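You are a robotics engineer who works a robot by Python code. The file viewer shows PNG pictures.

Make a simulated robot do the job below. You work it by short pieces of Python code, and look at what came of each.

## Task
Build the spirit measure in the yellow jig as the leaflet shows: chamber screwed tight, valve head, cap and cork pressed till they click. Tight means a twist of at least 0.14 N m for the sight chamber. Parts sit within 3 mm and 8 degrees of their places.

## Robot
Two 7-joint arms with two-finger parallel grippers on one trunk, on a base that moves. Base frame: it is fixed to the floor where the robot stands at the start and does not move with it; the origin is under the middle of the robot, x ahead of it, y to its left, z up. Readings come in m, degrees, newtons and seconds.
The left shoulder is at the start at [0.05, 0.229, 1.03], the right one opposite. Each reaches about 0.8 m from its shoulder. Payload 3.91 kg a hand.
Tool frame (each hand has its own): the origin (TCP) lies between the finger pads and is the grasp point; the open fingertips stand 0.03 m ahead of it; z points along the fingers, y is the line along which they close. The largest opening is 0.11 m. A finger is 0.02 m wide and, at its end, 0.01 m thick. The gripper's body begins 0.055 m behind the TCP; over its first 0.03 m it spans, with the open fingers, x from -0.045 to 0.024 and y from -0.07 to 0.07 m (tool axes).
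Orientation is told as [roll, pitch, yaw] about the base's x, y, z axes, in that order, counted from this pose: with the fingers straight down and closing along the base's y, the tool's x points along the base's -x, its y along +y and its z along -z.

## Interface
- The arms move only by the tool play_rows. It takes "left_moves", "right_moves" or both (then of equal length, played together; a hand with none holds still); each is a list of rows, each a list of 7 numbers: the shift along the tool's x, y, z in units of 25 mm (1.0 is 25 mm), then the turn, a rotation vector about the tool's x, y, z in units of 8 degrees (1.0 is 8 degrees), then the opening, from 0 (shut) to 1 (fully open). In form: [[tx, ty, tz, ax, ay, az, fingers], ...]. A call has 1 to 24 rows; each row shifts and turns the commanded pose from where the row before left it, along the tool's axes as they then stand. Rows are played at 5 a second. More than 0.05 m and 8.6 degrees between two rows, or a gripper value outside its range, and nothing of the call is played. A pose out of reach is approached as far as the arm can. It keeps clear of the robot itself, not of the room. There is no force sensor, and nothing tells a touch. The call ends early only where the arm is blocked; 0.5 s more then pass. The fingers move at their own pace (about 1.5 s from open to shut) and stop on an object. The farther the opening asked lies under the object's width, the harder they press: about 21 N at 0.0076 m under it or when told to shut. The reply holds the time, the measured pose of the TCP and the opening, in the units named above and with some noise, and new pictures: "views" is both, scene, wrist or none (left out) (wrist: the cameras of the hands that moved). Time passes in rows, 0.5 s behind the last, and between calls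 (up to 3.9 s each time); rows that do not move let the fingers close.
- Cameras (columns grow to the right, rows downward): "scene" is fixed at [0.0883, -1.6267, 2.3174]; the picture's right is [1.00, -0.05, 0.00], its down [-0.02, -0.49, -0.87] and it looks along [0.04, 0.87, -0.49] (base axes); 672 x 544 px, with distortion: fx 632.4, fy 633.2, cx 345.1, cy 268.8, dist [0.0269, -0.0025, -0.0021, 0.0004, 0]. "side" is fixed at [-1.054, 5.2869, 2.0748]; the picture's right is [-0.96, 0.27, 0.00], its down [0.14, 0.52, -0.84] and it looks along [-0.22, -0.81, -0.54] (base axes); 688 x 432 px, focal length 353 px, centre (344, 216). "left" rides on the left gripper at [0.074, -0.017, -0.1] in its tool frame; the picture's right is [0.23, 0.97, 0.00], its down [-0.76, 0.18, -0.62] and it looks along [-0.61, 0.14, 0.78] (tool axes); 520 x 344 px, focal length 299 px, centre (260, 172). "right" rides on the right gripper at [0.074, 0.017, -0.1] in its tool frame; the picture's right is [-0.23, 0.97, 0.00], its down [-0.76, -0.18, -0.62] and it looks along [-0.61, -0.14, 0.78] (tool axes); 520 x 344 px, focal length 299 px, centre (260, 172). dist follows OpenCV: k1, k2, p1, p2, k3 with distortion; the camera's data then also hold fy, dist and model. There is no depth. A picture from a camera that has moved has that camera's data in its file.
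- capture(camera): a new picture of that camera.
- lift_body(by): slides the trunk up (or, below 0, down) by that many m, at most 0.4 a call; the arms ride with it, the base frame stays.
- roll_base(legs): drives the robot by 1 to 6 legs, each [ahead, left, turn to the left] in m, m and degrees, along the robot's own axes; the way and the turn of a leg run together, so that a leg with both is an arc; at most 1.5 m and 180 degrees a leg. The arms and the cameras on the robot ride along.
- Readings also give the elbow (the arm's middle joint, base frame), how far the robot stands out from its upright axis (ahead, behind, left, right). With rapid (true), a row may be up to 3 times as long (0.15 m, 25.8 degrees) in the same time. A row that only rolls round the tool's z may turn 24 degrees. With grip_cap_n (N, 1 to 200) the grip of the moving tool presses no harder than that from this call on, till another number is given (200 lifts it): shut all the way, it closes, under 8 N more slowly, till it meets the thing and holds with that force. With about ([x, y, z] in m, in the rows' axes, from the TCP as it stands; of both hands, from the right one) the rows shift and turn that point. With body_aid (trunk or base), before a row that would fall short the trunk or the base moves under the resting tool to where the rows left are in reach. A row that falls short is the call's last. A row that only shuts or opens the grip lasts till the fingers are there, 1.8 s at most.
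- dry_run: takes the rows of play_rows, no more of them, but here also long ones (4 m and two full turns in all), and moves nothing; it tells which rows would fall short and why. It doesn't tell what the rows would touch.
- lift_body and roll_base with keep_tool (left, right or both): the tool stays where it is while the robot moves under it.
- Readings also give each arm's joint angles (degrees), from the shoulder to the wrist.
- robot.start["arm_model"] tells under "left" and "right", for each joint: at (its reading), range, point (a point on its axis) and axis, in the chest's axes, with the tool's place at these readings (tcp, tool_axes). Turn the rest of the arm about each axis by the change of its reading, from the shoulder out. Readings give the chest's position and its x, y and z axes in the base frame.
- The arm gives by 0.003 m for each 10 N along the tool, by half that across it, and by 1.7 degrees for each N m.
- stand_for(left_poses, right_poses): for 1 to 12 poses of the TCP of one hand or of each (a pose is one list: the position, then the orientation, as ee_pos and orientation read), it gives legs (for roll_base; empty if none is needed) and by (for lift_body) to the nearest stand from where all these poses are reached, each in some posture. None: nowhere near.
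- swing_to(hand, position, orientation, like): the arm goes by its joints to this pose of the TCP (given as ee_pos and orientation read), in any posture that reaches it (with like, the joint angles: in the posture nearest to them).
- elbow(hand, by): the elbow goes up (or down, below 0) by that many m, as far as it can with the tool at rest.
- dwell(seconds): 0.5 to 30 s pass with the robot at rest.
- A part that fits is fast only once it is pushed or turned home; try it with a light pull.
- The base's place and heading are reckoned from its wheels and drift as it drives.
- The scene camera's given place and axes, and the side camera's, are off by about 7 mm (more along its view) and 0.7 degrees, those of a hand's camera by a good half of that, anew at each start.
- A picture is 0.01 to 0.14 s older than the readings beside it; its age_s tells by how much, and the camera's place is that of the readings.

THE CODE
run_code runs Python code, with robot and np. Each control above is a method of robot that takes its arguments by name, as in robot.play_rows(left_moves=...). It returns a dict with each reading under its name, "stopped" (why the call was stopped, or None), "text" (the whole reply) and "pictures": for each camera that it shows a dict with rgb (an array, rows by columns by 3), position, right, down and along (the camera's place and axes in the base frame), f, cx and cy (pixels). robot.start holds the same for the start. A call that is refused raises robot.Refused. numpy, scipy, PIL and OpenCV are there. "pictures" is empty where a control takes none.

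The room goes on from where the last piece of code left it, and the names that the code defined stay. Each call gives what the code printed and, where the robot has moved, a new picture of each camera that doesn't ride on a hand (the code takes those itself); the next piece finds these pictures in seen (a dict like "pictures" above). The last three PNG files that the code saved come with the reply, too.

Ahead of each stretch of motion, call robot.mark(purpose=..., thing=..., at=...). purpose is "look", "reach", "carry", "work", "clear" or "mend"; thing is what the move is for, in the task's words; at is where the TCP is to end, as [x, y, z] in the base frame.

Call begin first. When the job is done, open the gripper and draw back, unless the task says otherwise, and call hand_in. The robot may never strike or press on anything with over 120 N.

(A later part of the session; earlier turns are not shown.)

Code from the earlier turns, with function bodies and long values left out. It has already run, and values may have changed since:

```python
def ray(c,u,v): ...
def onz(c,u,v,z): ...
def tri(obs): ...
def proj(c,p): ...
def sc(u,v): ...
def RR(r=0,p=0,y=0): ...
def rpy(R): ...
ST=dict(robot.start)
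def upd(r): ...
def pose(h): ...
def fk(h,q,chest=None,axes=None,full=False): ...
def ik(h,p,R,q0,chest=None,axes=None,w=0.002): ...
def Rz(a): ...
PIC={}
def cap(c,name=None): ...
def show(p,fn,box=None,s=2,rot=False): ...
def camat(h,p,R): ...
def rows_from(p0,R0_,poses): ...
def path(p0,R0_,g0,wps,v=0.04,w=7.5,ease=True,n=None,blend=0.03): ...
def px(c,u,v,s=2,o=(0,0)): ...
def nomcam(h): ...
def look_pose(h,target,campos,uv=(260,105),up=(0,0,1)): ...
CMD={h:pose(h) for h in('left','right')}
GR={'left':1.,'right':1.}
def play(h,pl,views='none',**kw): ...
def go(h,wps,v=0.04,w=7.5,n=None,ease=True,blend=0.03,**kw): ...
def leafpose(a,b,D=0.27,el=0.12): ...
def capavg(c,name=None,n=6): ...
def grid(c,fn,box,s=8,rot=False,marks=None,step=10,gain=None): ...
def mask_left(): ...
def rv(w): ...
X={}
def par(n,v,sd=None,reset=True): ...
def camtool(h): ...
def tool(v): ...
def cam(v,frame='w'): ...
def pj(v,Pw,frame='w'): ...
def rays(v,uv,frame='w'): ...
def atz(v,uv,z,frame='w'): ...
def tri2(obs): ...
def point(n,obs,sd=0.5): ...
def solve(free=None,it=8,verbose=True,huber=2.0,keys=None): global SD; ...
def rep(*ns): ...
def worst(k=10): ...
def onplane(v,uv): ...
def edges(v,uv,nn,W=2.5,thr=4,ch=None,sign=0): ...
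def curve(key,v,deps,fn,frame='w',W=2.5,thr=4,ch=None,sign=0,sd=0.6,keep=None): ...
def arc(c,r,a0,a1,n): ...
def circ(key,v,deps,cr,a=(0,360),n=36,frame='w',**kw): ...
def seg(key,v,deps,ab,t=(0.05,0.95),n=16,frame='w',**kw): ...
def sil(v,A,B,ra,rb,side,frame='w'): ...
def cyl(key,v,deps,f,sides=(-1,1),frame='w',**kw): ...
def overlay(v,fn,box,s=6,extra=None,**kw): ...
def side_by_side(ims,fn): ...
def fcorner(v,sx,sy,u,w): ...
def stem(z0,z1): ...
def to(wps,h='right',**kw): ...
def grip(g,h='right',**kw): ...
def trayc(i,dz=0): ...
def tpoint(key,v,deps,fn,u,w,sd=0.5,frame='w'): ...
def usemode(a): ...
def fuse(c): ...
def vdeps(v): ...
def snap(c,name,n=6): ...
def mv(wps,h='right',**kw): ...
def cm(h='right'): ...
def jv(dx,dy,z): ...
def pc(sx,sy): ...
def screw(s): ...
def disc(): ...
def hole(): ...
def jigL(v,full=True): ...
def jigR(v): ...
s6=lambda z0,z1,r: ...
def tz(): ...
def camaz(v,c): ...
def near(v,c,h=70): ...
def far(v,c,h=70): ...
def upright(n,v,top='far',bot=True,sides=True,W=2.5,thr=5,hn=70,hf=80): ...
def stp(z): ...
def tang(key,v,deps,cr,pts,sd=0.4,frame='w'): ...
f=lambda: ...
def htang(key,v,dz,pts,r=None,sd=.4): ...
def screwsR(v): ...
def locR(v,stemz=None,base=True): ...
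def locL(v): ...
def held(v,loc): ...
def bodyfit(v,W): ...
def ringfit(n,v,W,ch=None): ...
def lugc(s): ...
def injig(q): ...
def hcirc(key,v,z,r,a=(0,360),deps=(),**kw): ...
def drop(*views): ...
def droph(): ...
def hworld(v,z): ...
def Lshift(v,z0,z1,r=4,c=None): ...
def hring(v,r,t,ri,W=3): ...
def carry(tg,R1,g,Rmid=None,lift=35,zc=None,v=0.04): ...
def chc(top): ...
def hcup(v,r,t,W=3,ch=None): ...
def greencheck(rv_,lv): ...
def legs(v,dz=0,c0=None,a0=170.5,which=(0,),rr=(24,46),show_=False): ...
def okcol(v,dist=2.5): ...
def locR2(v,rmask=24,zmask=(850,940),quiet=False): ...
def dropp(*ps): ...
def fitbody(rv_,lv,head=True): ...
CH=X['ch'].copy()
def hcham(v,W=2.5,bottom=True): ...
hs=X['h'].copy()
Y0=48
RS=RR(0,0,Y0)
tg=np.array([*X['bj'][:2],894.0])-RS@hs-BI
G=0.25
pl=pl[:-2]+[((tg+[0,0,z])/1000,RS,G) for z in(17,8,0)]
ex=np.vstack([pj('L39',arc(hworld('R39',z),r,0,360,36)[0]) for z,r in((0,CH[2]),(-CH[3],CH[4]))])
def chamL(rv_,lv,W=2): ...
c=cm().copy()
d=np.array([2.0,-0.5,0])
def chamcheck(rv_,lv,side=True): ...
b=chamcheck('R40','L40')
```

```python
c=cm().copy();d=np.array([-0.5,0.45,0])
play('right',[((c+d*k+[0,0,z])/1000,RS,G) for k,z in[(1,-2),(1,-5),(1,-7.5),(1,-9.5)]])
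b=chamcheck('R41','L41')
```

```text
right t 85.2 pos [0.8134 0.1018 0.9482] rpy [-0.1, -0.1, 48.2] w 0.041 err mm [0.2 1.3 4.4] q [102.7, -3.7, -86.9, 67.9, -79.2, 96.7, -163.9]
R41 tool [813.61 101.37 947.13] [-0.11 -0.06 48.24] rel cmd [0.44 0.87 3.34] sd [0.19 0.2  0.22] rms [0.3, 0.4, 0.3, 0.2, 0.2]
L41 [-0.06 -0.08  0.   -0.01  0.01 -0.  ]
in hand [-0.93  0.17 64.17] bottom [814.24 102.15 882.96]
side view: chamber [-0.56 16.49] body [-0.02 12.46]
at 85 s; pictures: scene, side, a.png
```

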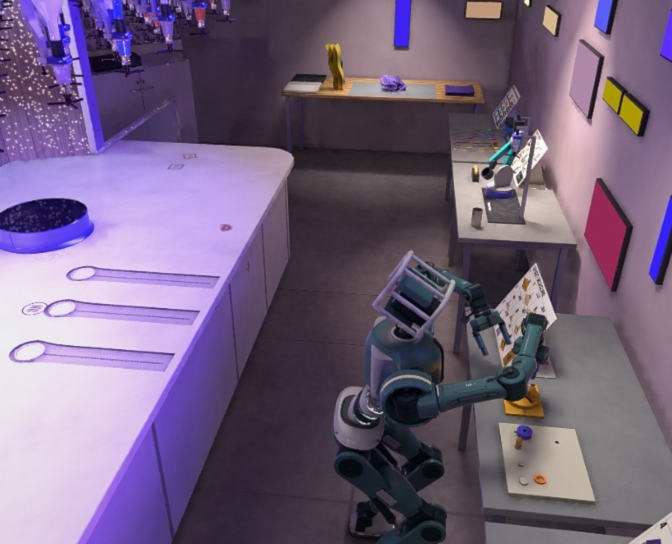

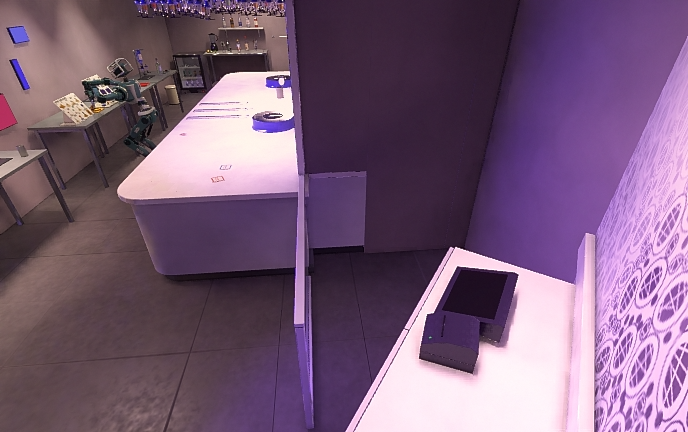

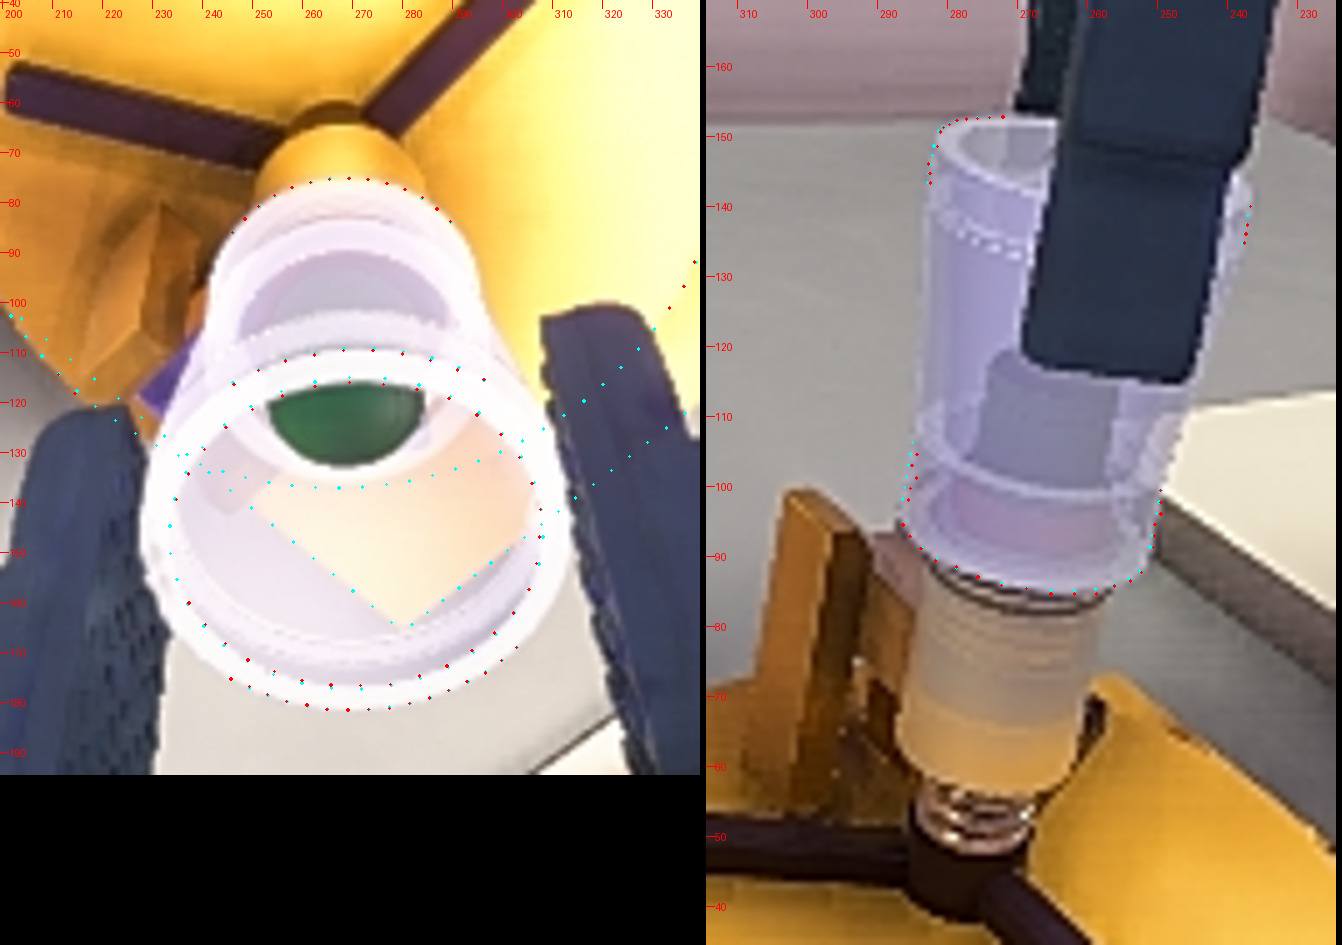

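```python
robot.mark(purpose='work',thing='the sight chamber: screw it on clockwise',at=[0.8136,0.1014,0.944])
AX=np.array([-0.8,0.15,0.0])
YAW=float(Y0)
def turn(steps,dz=0.0):
    global YAW
    p0,R0_=CMD['right'];piv=p0*1000+R0_@AX;g=GR['right']
    try:
        r=upd(robot.play_rows(right_moves=[[0,0,0,0,0,s/8,g] for s in steps],about=list(AX/1000),views='none'))
        YAW-=sum(steps);R1=RR(0,0,YAW);CMD['right']=((piv-R1@AX)/1000,R1)
        print('t',r['time_s'],r['stopped'],r['right_ee_pos'],r['right_orientation'],'cmd yaw',YAW,'w',r['right_width'],r['right_joint angles'])
        if 'out of reach' in r['text']: print(r['text'])
    except robot.Refused as e:
        print('refused',e);return False
    return True
ok=turn([8,14,14,14,14,14,14,14,14])
if ok:
    b=chamcheck('R42','L42',False);print('legs',legs('R42',0,X['bj'][:2],which=(0,2),rr=(32,46)))
```

```text
t 87.4 None [0.8129, 0.1034, 0.9463] [0.5, 0.2, -71.9] cmd yaw -72.0 w 0.041 [108.1, -3.8, -95.2, 68.1, -71.1, 90.6, -45.1]
no edge pe3 R42
no edge pe3 R42
R42 tool [812.39 102.18 946.25] [  0.48  -0.04 -71.83] rel cmd [-0.81  0.27  2.47] sd [0.19 0.23 0.25] rms [0.3, 1.0, 0.8, 0.3]
L42 [-0.09 -0.   -0.18  0.01  0.02 -0.  ]
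in hand [-0.89  0.09 63.95] bottom [813.28 101.48 882.31]
side view: chamber [-0.95 16.98] body [-0.71 12.48]
legs 171.25
at 87 s; pictures: scene, side, a.png
```

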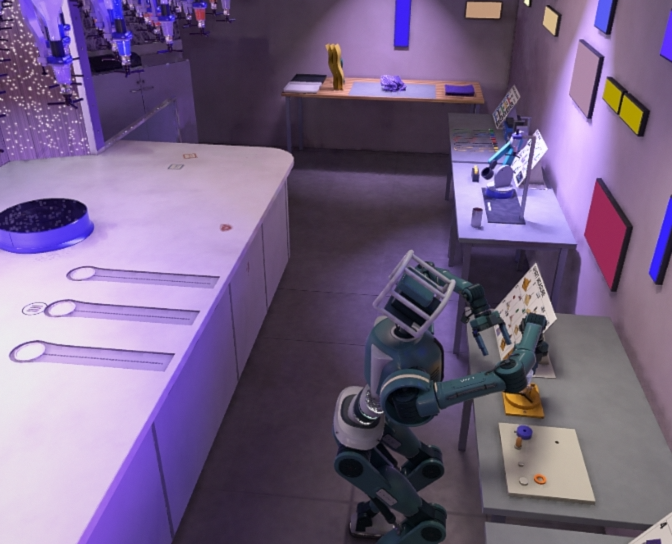

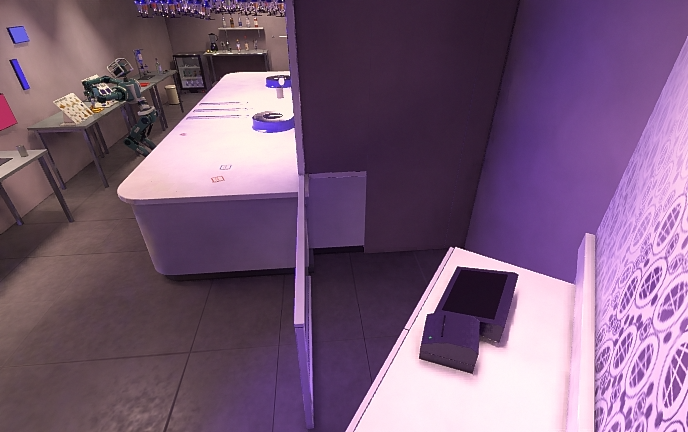

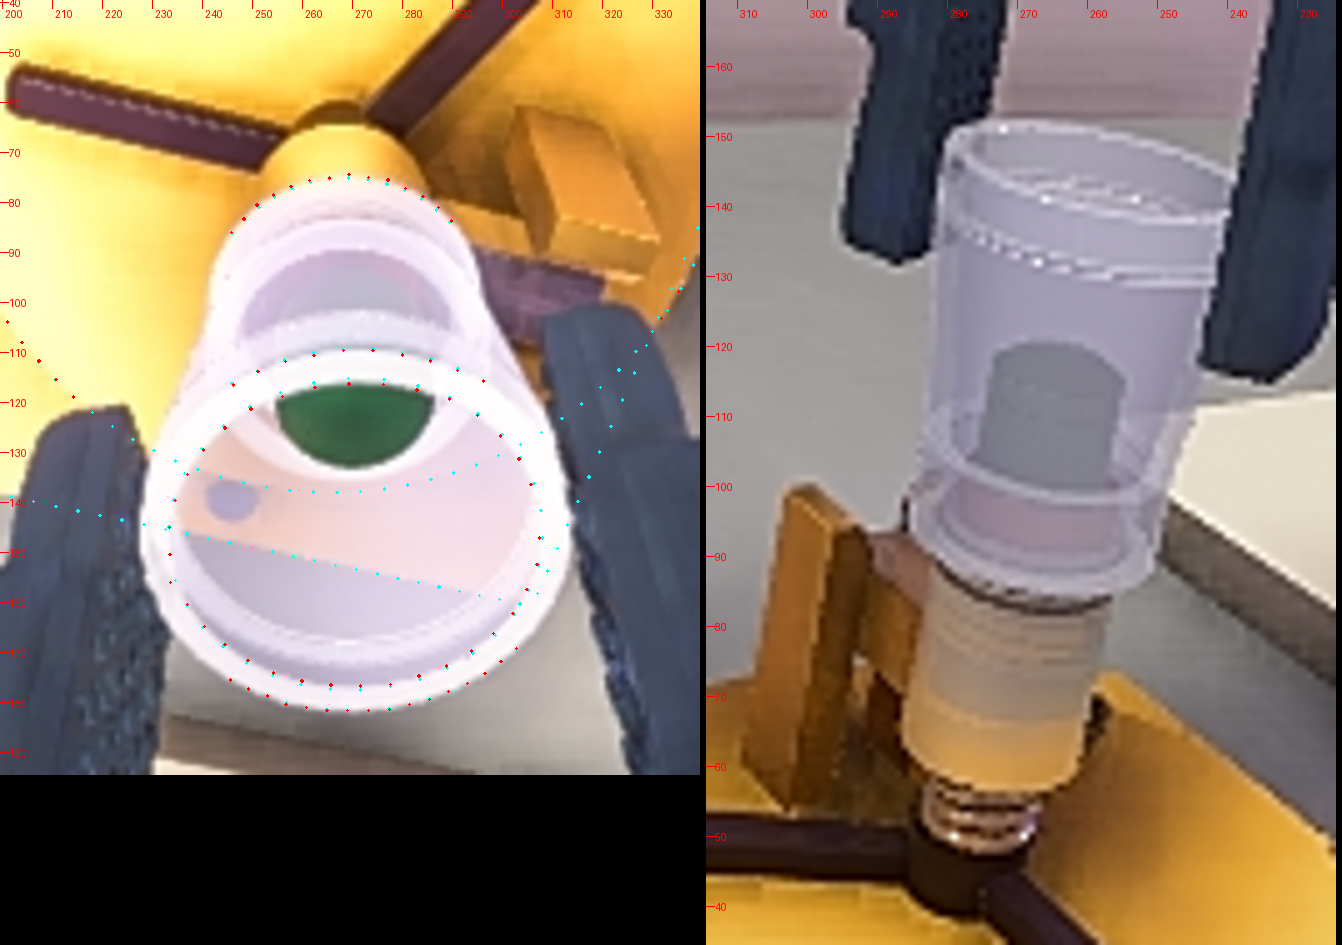

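```python
turn([10,15,15,15,15,15,15,15,10])
b=chamcheck('R43','L43',False);print('legs',legs('R43',0,X['bj'][:2],which=(0,1,2),rr=(32,46)))
```

```text
t 89.6 None [0.8155, 0.1023, 0.9454] [-0.2, 0.1, 162.8] cmd yaw -197.0 w 0.0409 [115.7, -5.5, -106.7, 67.5, -58.9, 83.5, 76.2]
R43 tool [814.37 101.78 945.99] [ -0.12   0.17 163.19] rel cmd [-0.04  0.67  2.2 ] sd [0.2  0.19 0.19] rms [0.5, 0.5, 1.0, 0.3, 1.4, 0.6]
L43 [ 0.   -0.11  0.05 -0.01  0.   -0.  ]
in hand [-0.96  0.1  63.98] bottom [813.64 102.03 882.  ]
side view: chamber [-1.11 16.66] body [-0.64 12.44]
legs 170.0
at 90 s; pictures: scene, side, a.png
```

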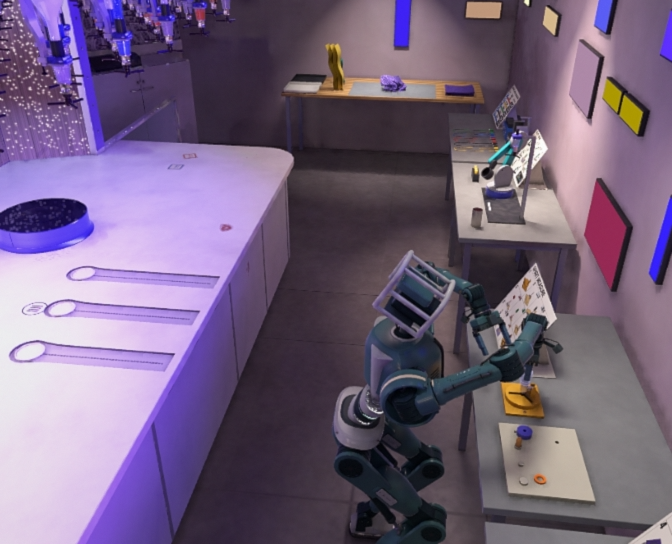

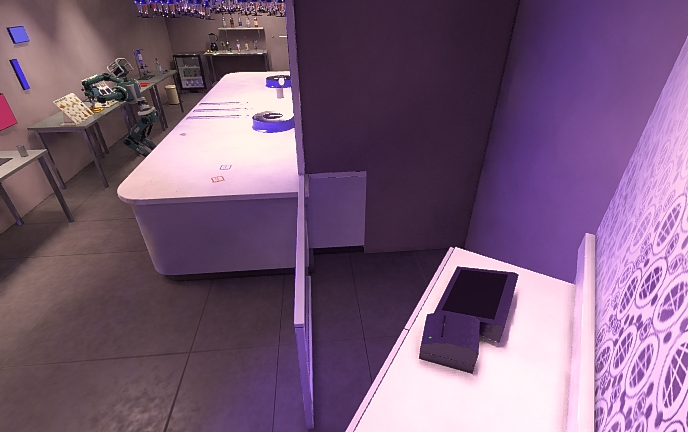

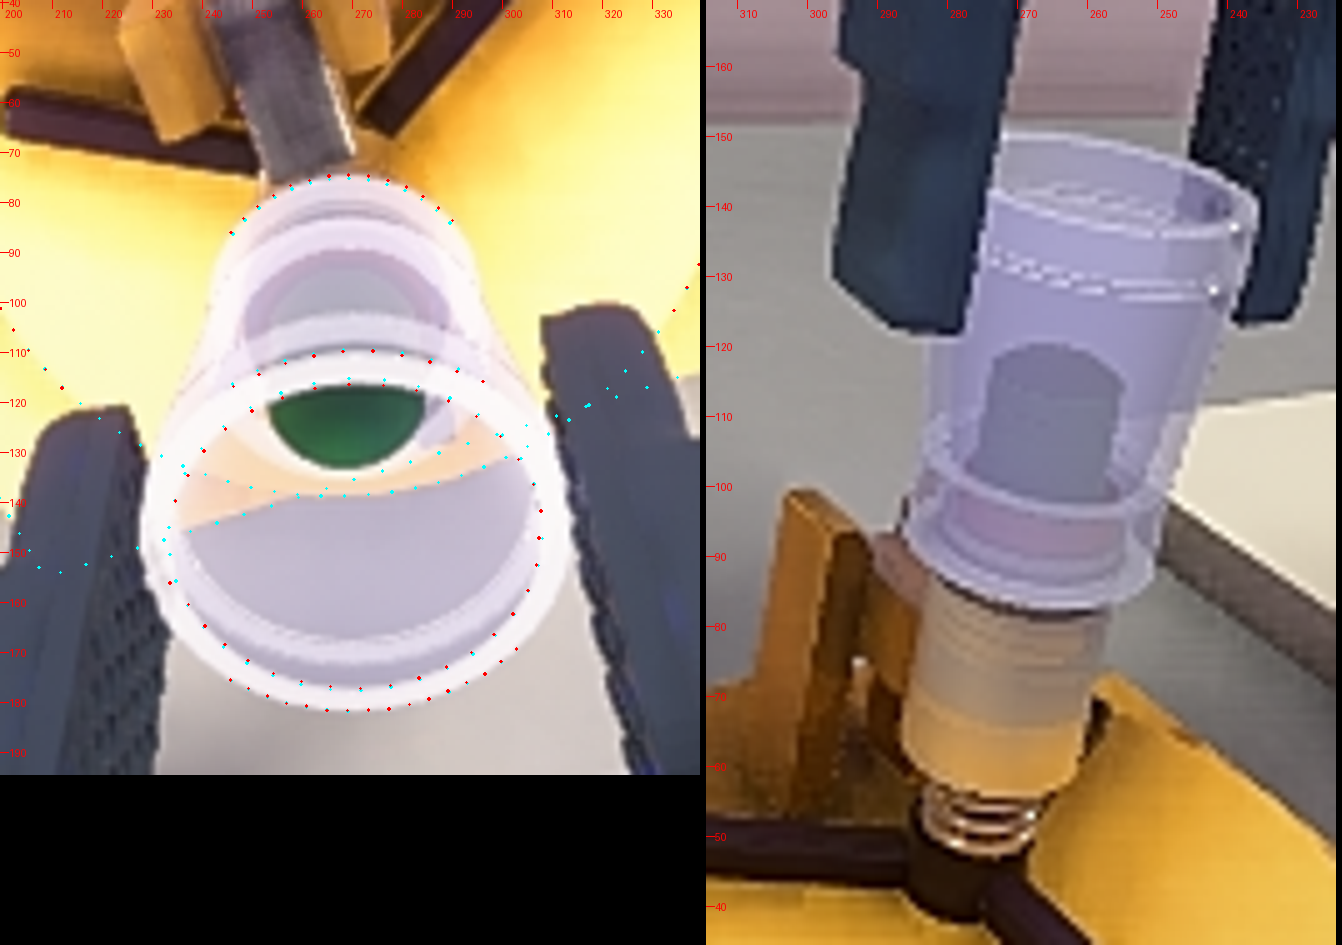

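```python
def zL(lv,r,z0,c=None,top=False,half=60,W=2):
    c=np.array(X['bj'][:2]) if c is None else np.array(c[:2]);a=np.radians(camaz(lv,c));s=np.array([np.sin(a),-np.cos(a)])
    par('lz',[0,z0],[1.5,5])
    for _ in range(3):
        circ('lzc',lv,['lz'],lambda:(*(c+s*X['lz'][0]),X['lz'][1],r),a=(far if top else near)(lv,c,half),n=20,W=W,thr=6)
        solve(free=['lz'],verbose=False)
    dropp('lz');return X['lz'].round(2)
for lv,z in(('L40',889),('L41',883),('L42',882.3),('L43',881)): print(lv,'chamber',zL(lv,CH[2],z),'body',zL(lv,12.54,851.3))
side_by_side([grid(PIC[v],None,(245,45,300,110),7,rot=True) for v in('L41','L42','L43')],'a.png')
```

```text
L40 chamber [  0.02 889.17] body [  0.03 851.25]
L41 chamber [ -0.01 882.71] body [  0.16 851.28]
L42 chamber [ -0.78 881.89] body [ -0.77 851.5 ]
L43 chamber [ -0.73 880.73] body [ -0.5  851.27]
at 90 s; pictures: a.png
```

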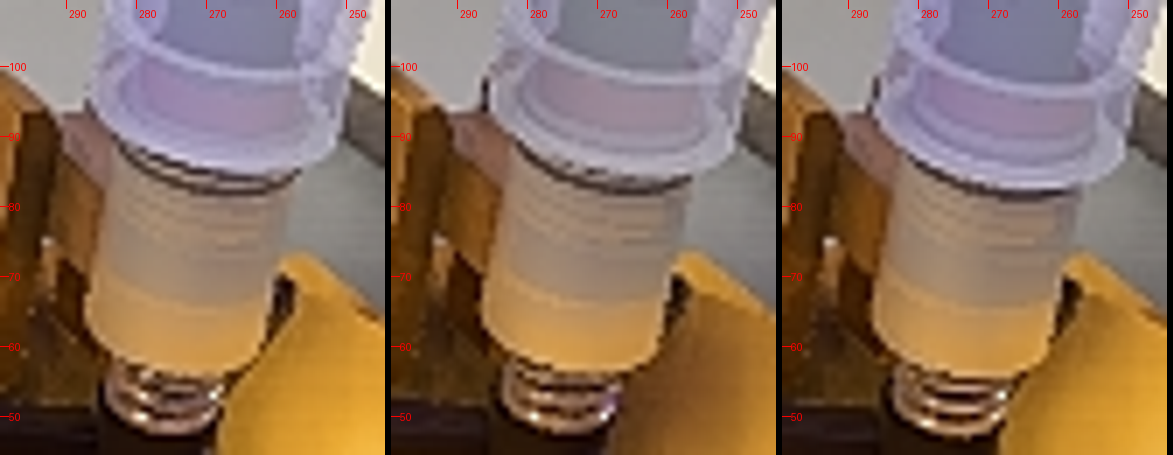

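```python
def turn(steps,dz=0.0,**kw):
    global YAW
    p0,R0_=CMD['right'];piv=p0*1000+R0_@AX;g=GR['right']
    rows=[[0,0,0,0,0,s/8,g] for s in steps];rows[0][2]=dz/25
    r=upd(robot.play_rows(right_moves=rows,about=list(AX/1000),views='none',**kw))
    YAW-=sum(steps);R1=RR(0,0,YAW);CMD['right']=((piv-R1@AX-[0,0,dz])/1000,R1)
    print('t',r['time_s'],r['stopped'],r['right_ee_pos'],r['right_orientation'],'cmd yaw',(YAW+180)%360-180,'w',r['right_width'],r['right_joint angles'])
    if 'out of reach' in r['text']: print(r['text'])
turn([8,14,14,14,14,14,8],dz=0.8)
b=chamcheck('R44','L44',False);print('legs',legs('R44',0,X['bj'][:2],which=(0,1,2),rr=(32,46)))
print('chamber',zL('L44',CH[2],880),'body',zL('L44',12.54,851.3))
```

```text
t 91.3 None [0.8151, 0.102, 0.9449] [0.0, -0.1, 76.9] cmd yaw 77.0 w 0.0409 [123.6, -8.5, -118.6, 67.9, -45.4, 76.6, 157.0]
no edge pe1 R44
no edge pe3 R44
no edge pe1 R44
no edge pe3 R44
R44 tool [814.16 101.72 944.89] [ 0.    0.01 76.98] rel cmd [0.6  1.34 1.9 ] sd [0.19 0.24 0.25] rms [0.4, 1.3, 0.4]
L44 [-0.03 -0.04  0.   -0.01  0.01  0.  ]
in hand [-0.93  0.15 64.03] bottom [814.22 102.64 880.86]
side view: chamber [-0.46 16.77] body [-0.4  12.46]
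legs 171.25
chamber [ -0.16 880.31] body [ -0.27 851.25]
at 91 s; pictures: scene, side, a.png
```

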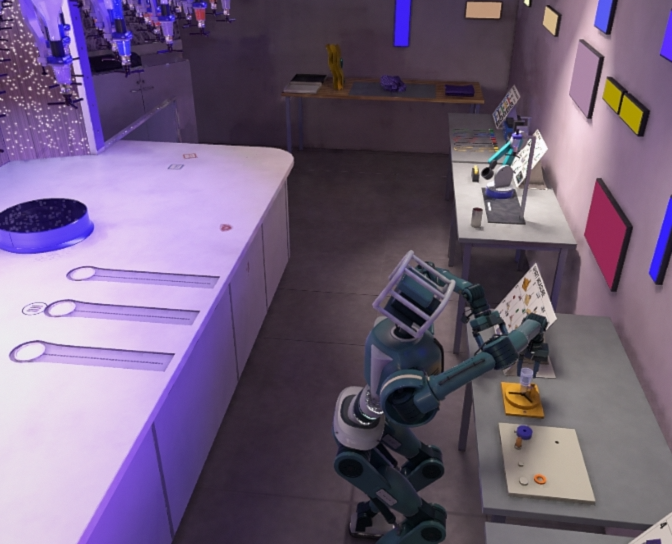

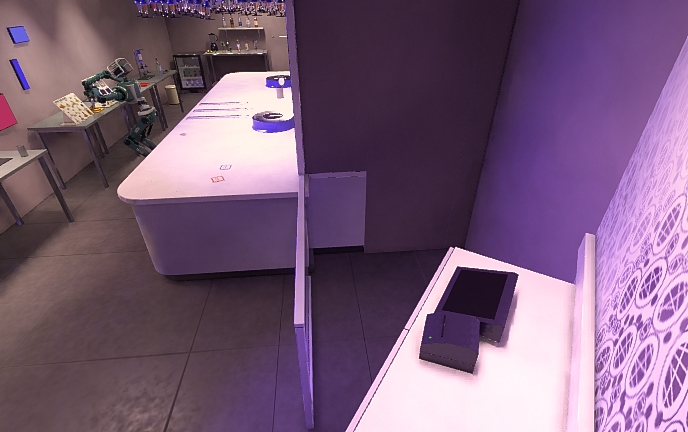

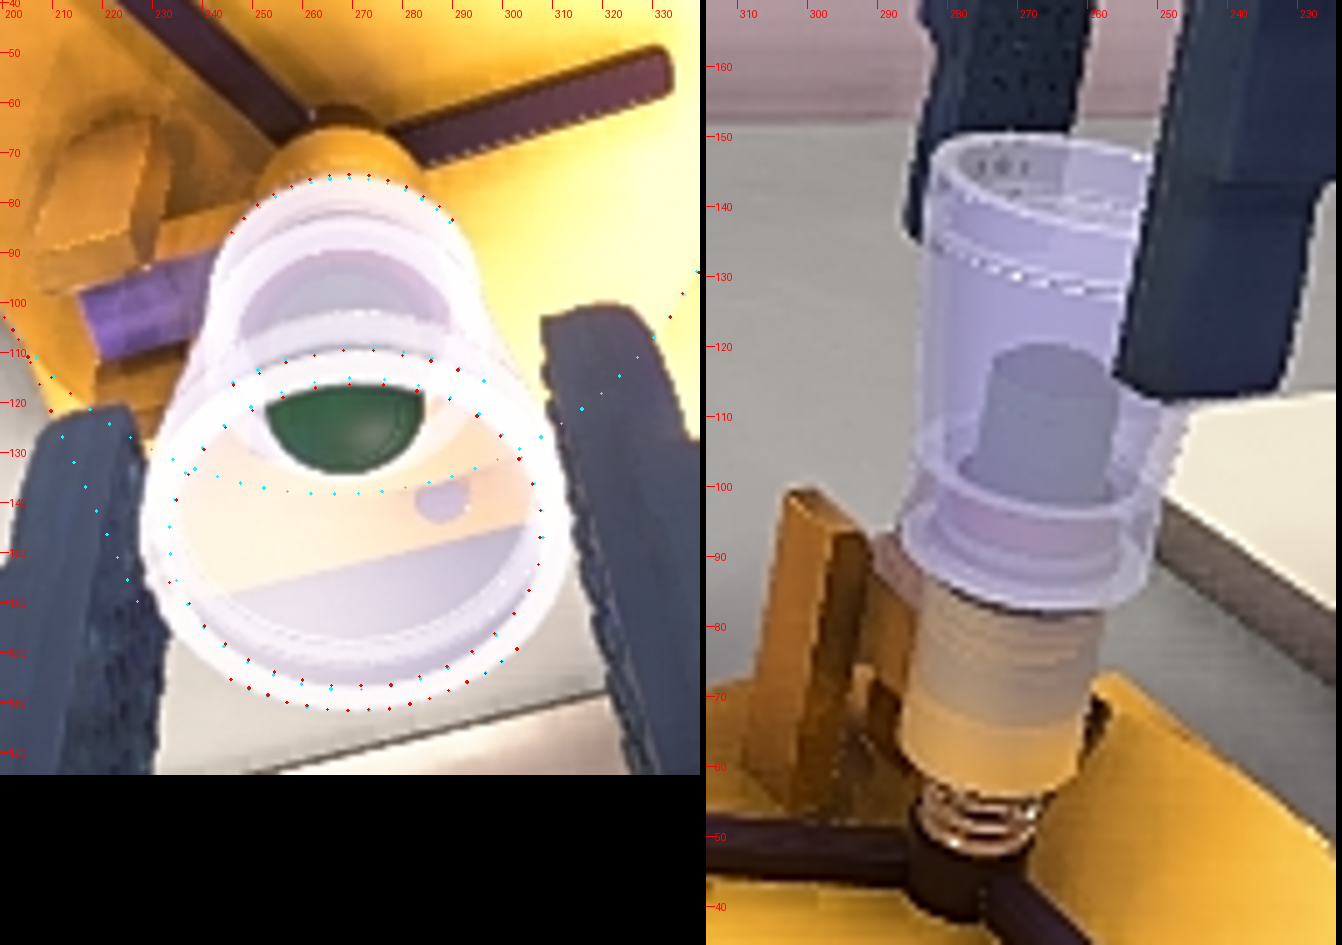

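```python
robot.mark(purpose='work',thing='the sight chamber: wind the wrist back for the next turn',at=[0.8136,0.1014,0.944])
p0,R0_=CMD['right'];piv=p0*1000+R0_@AX+[0,0,0.7]
def regrip(back):
    global YAW,AX
    p0,R0_=CMD['right']
    t=R0_.T@(piv-p0*1000)/25
    n=int(np.ceil((back-22)/23));st=[11]+[(back-22)/n]*n+[11]
    rows=[[t[0],t[1],t[2],0,0,0,0.5],[0,0,0,0,0,0,0.5]]+[[0,0,0,0,0,-s/8,0.5 if i<len(st)-3 else 0.46] for i,s in enumerate(st)]
    r=upd(robot.play_rows(right_moves=[[float(x) for x in w] for w in rows],views='none'))
    YAW+=back;CMD['right']=(piv/1000,RR(0,0,YAW));GR['right']=0.46;AX=np.zeros(3)
    print('t',r['time_s'],r['stopped'],r['right_ee_pos'],r['right_orientation'],'cmd yaw',YAW,'w',r['right_width'],r['right_joint angles'])
    if 'out of reach' in r['text']: print(r['text'])
regrip(325)
snap('right','R45');snap('left','L45');locR2('R45',24,(850,935));locL('L45')
droph();par('h',[0,0,64],[2,2,1])
for W in(3,2,1.5): hcham('R45',W);solve(free=['h'],verbose=False)
rep('h');print(hworld('R45',0),'chamber',zL('L45',CH[2],880),'legs',legs('R45',0,X['bj'][:2],which=(0,1),rr=(32,46)))
side_by_side([overlay('R45',None,(200,40,340,195),5),overlay('L45',None,(225,35,315,170),7,rot=True)],'a.png')
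```

```text
t 95.3 None [0.8146, 0.1014, 0.9441] [0.0, 0.1, 42.2] cmd yaw 42.0 w 0.0508 [102.9, -3.7, -87.7, 67.6, -78.6, 96.2, -158.1]
R45 tool [814.81 101.23 943.82] [ 0.06  0.06 41.84] rel cmd [1.21 0.03 0.14] sd [0.19 0.19 0.21] rms [0.4, 1.2, 1.1, 0.9, 0.5]
L45 [ 0.02  0.03 -0.05  0.    0.    0.  ]
h [-0.14  0.62 63.87] +- [0.16 0.09 0.27]
[814.4162 101.7915 879.9511] chamber [ -0.52 880.45] legs 172.0
at 95 s; pictures: scene, side, a.png
```

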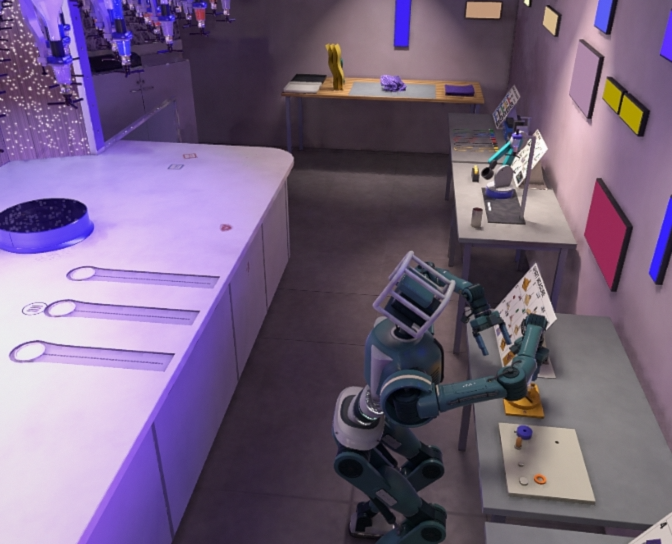

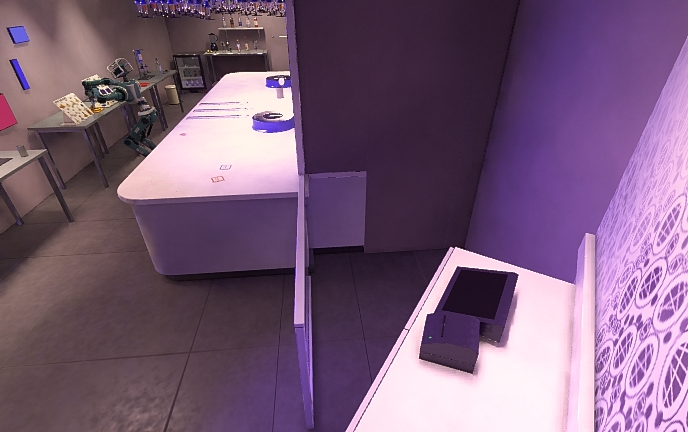

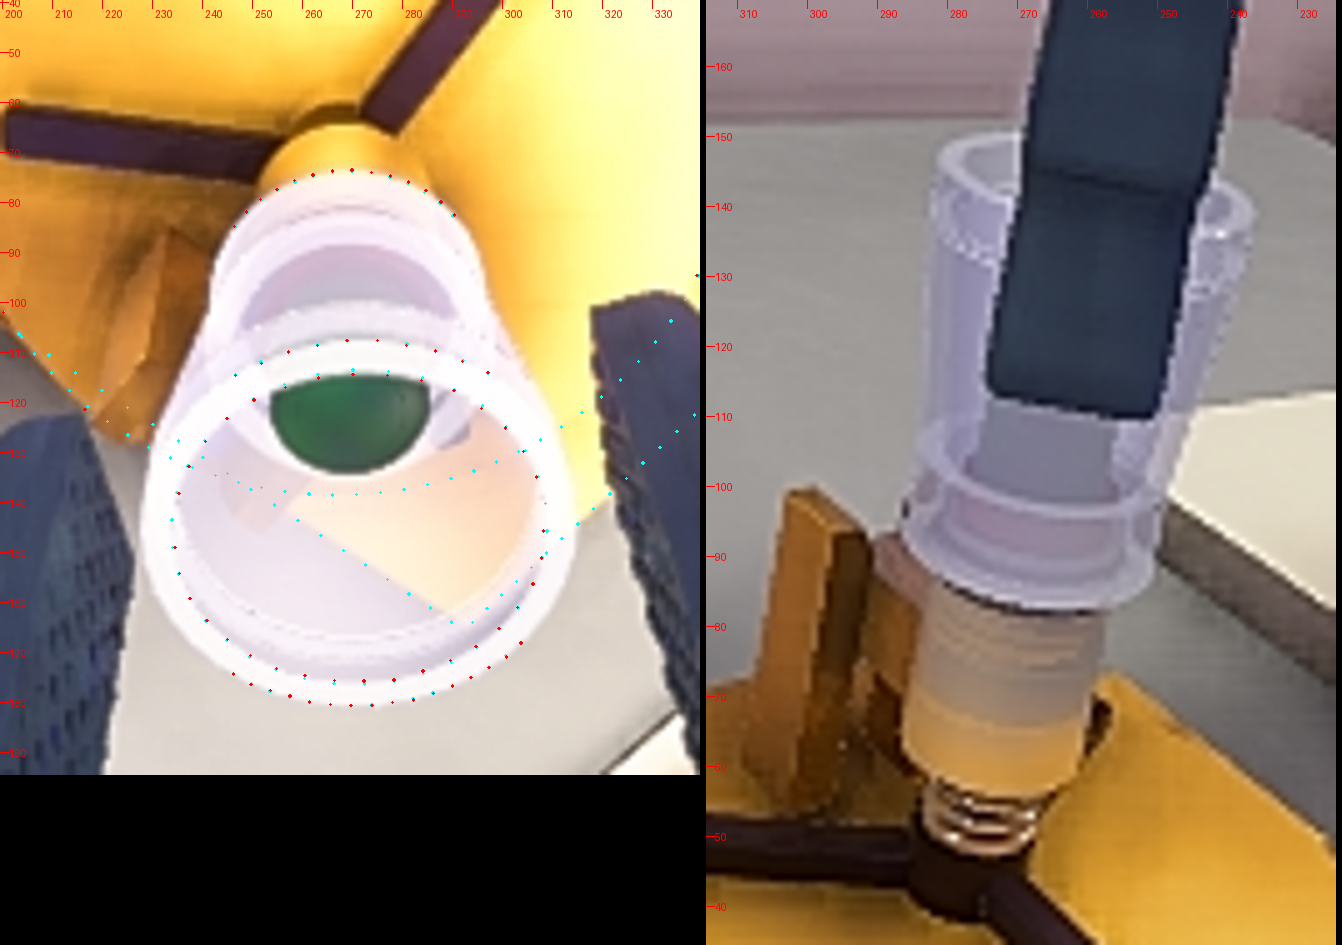

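```python
robot.mark(purpose='work',thing='the sight chamber: screw it tight',at=[0.8136,0.1014,0.942])
R1=CMD['right'][1];c=cm()+R1@np.array([0.1,0.6,0])
play('right',[(c/1000,R1,0.25)]*4)
def state(n):
    rv_,lv='R%d'%n,'L%d'%n
    snap('right',rv_);snap('left',lv);locR2(rv_,24,(850,935),True);locL(lv)
    p,R=tool(rv_);lag=(rpy(R)[2]-YAW+180)%360-180;lag2=(ST['right_orientation'][2]-YAW+180)%360-180
    print(n,'yaw',YAW,'lag seen %.2f read %.2f'%(lag,lag2),'tilt',rpy(R)[:2].round(2),'rel',(p-cm()).round(2),'chamber',zL(lv,CH[2],879.5),'body',zL(lv,12.54,851.3),'legs',legs(rv_,0,X['bj'][:2],which=(0,1,2),rr=(32,46)))
    side_by_side([grid(PIC[rv_],None,(170,0,370,195),4),grid(PIC[lv],None,(225,5,335,160),5,rot=True)],'a.png')
    return lag
turn([8,14,14,14,10],dz=1.2);state(46)
```

```text
right t 96.6 pos [0.8141 0.1024 0.9434] rpy [0.0, 0.1, 42.3] w 0.0405 err mm [ 1.   0.8 -0.3] q [102.9, -3.9, -87.7, 67.6, -78.6, 96.1, -158.0]
t 98.0 None [0.8129, 0.1041, 0.9431] [0.2, -0.1, -17.9] cmd yaw -18.0 w 0.0405 [104.7, -3.7, -91.1, 67.9, -75.6, 93.4, -98.3]
L46 [-0.09 -0.06 -0.09 -0.    0.01 -0.  ]
46 yaw -18.0 lag seen 0.50 read 0.10 tilt [ 0.1  -0.12] rel [0.35 1.09 1.46] chamber [  0.19 880.12] body [  0.05 851.09] legs 170.0
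at 98 s; pictures: scene, side, a.png
```

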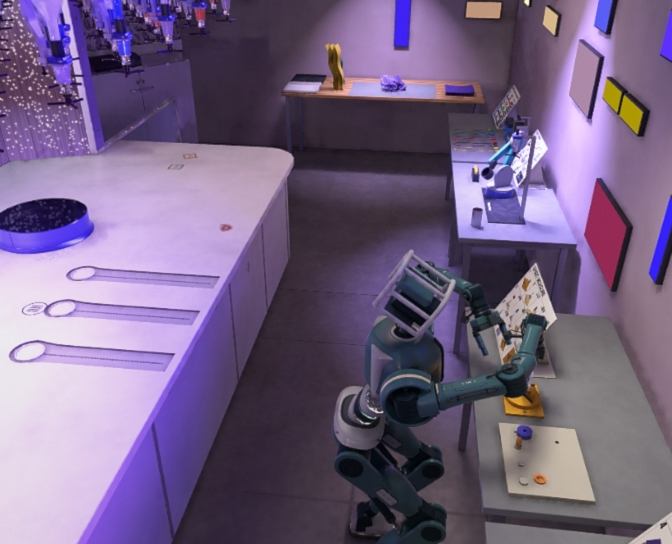

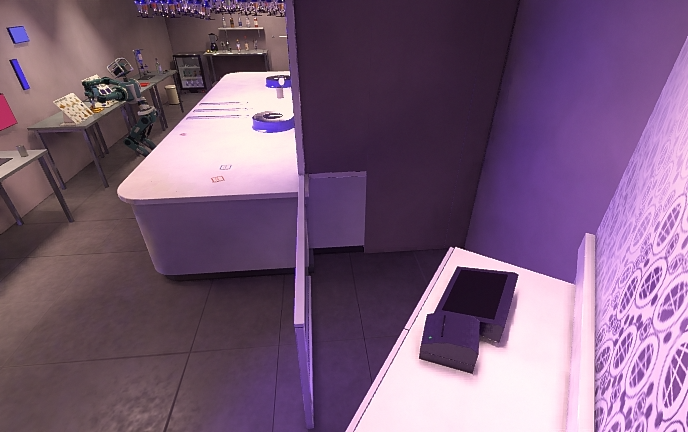

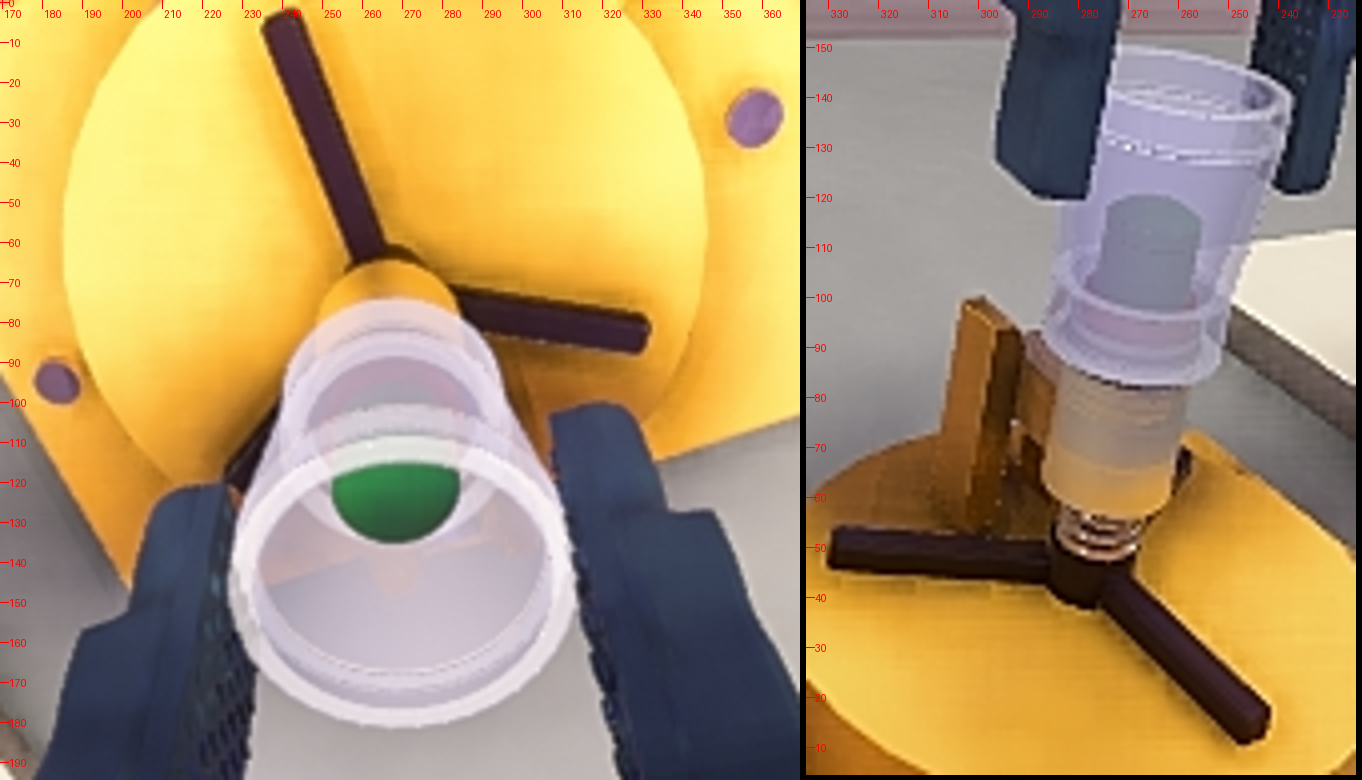

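```python
def gap(lv):
    a=zL(lv,CH[2],880.3);b=zL(lv,12.54,851.3);return a,b,round(a[1]-b[1],2)
for v in('L41','L42','L43','L44','L45','L46'): 
    a=zL(v,CH[2],{'L41':882.7,'L42':881.9}.get(v,880.4),half=45,W=1.5);b=zL(v,12.54,851.3,half=70,W=1.5);t=zL(v,CH[2],a[1]+13.2,half=35,W=1.2)
    print(v,a,b,round(a[1]-b[1],2),t)
side_by_side([grid(PIC[v],None,(248,70,292,110),8,rot=True) for v in('L43','L44','L45','L46')],'a.png')
overlay('R46','b.png',(100,0,440,220),4)
```

```text
L41 [ -0.29 882.68] [  0.2  851.41] 31.27 [  0.06 896.84]
L42 [ -0.42 881.73] [ -0.6  851.58] 30.15 [ -0.61 894.75]
L43 [ -0.64 880.72] [ -0.5  851.34] 29.38 [  0.23 894.91]
L44 [ -0.15 880.35] [ -0.27 851.23] 29.12 [  0.01 894.37]
L45 [ -0.53 880.47] [ -0.37 851.28] 29.19 [ -0.18 894.56]
L46 [  0.28 880.13] [  0.01 851.21] 28.92 [  0.21 894.15]
at 98 s; pictures: a.png, b.png
```

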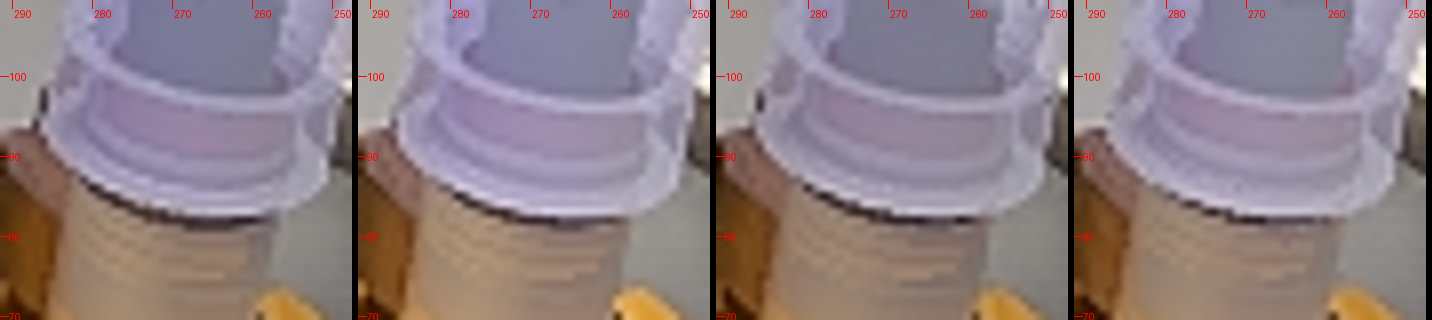

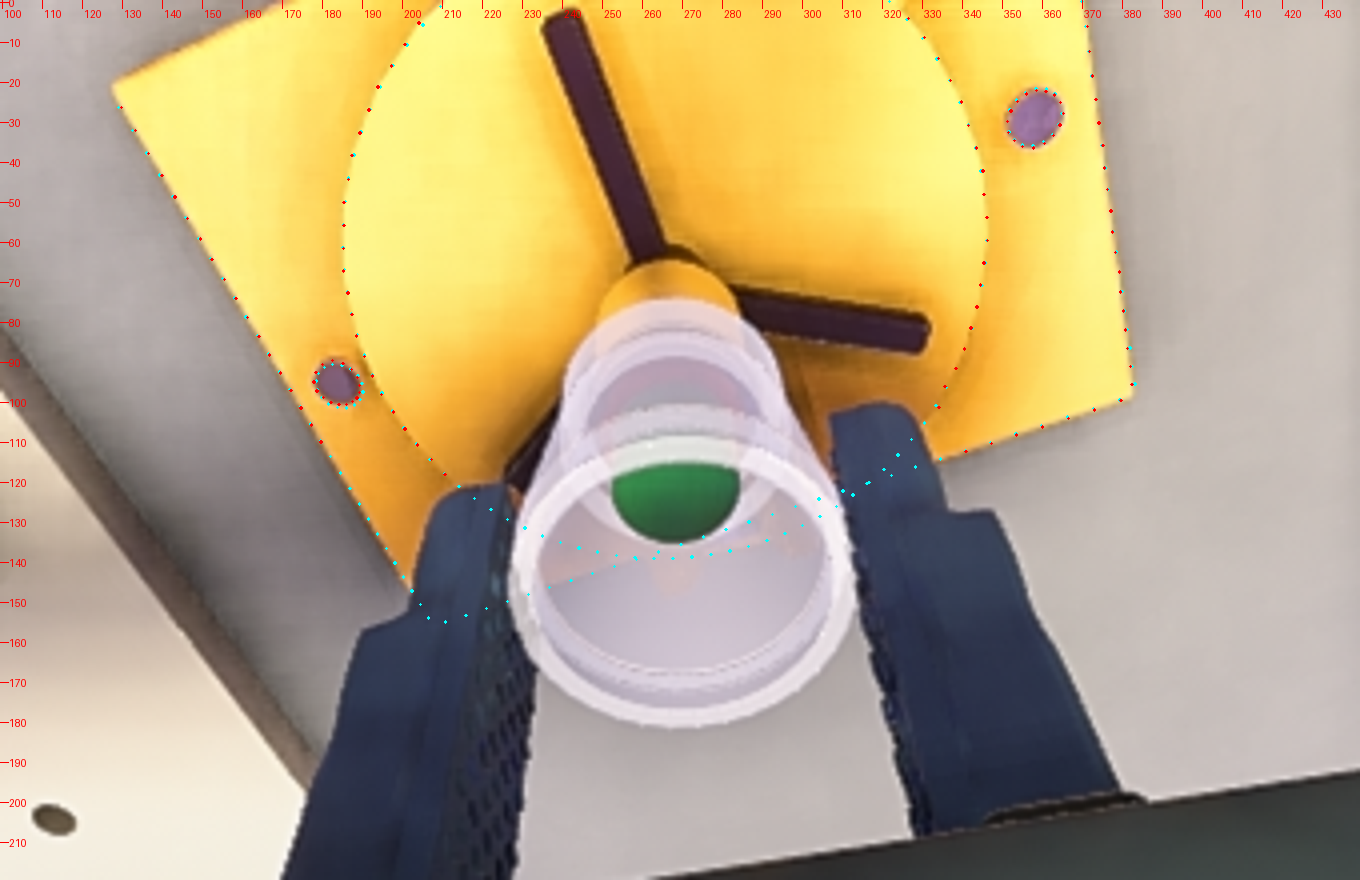

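```python
turn([8,14,15,15,14,9],dz=0.3);state(47)
v='L47';a=zL(v,CH[2],880.0,half=45,W=1.5);b=zL(v,12.54,851.3,half=70,W=1.5);print(a,b,a[1]-b[1])
side_by_side([grid(PIC[v],None,(248,70,292,110),8,rot=True) for v in('L44','L45','L46','L47')],'b.png')
```

```text
t 99.6 None [0.8134, 0.1037, 0.9426] [0.1, 0.3, -92.9] cmd yaw -93.0 w 0.0405 [108.5, -4.0, -96.5, 67.7, -70.0, 89.8, -24.5]
no edge pe1 R47
no edge pe3 R47
no edge pe1 R47
no edge pe3 R47
L47 [-0.01  0.04 -0.01 -0.    0.01  0.  ]
47 yaw -93.0 lag seen 0.05 read 0.10 tilt [0.22 0.13] rel [0.47 0.55 1.06] chamber [ -0.36 879.77] body [ -0.1  851.27] legs 170.5
[ -0.46 879.81] [ -0.06 851.3 ] 28.50999999999999
at 100 s; pictures: scene, side, a.png, b.png
```

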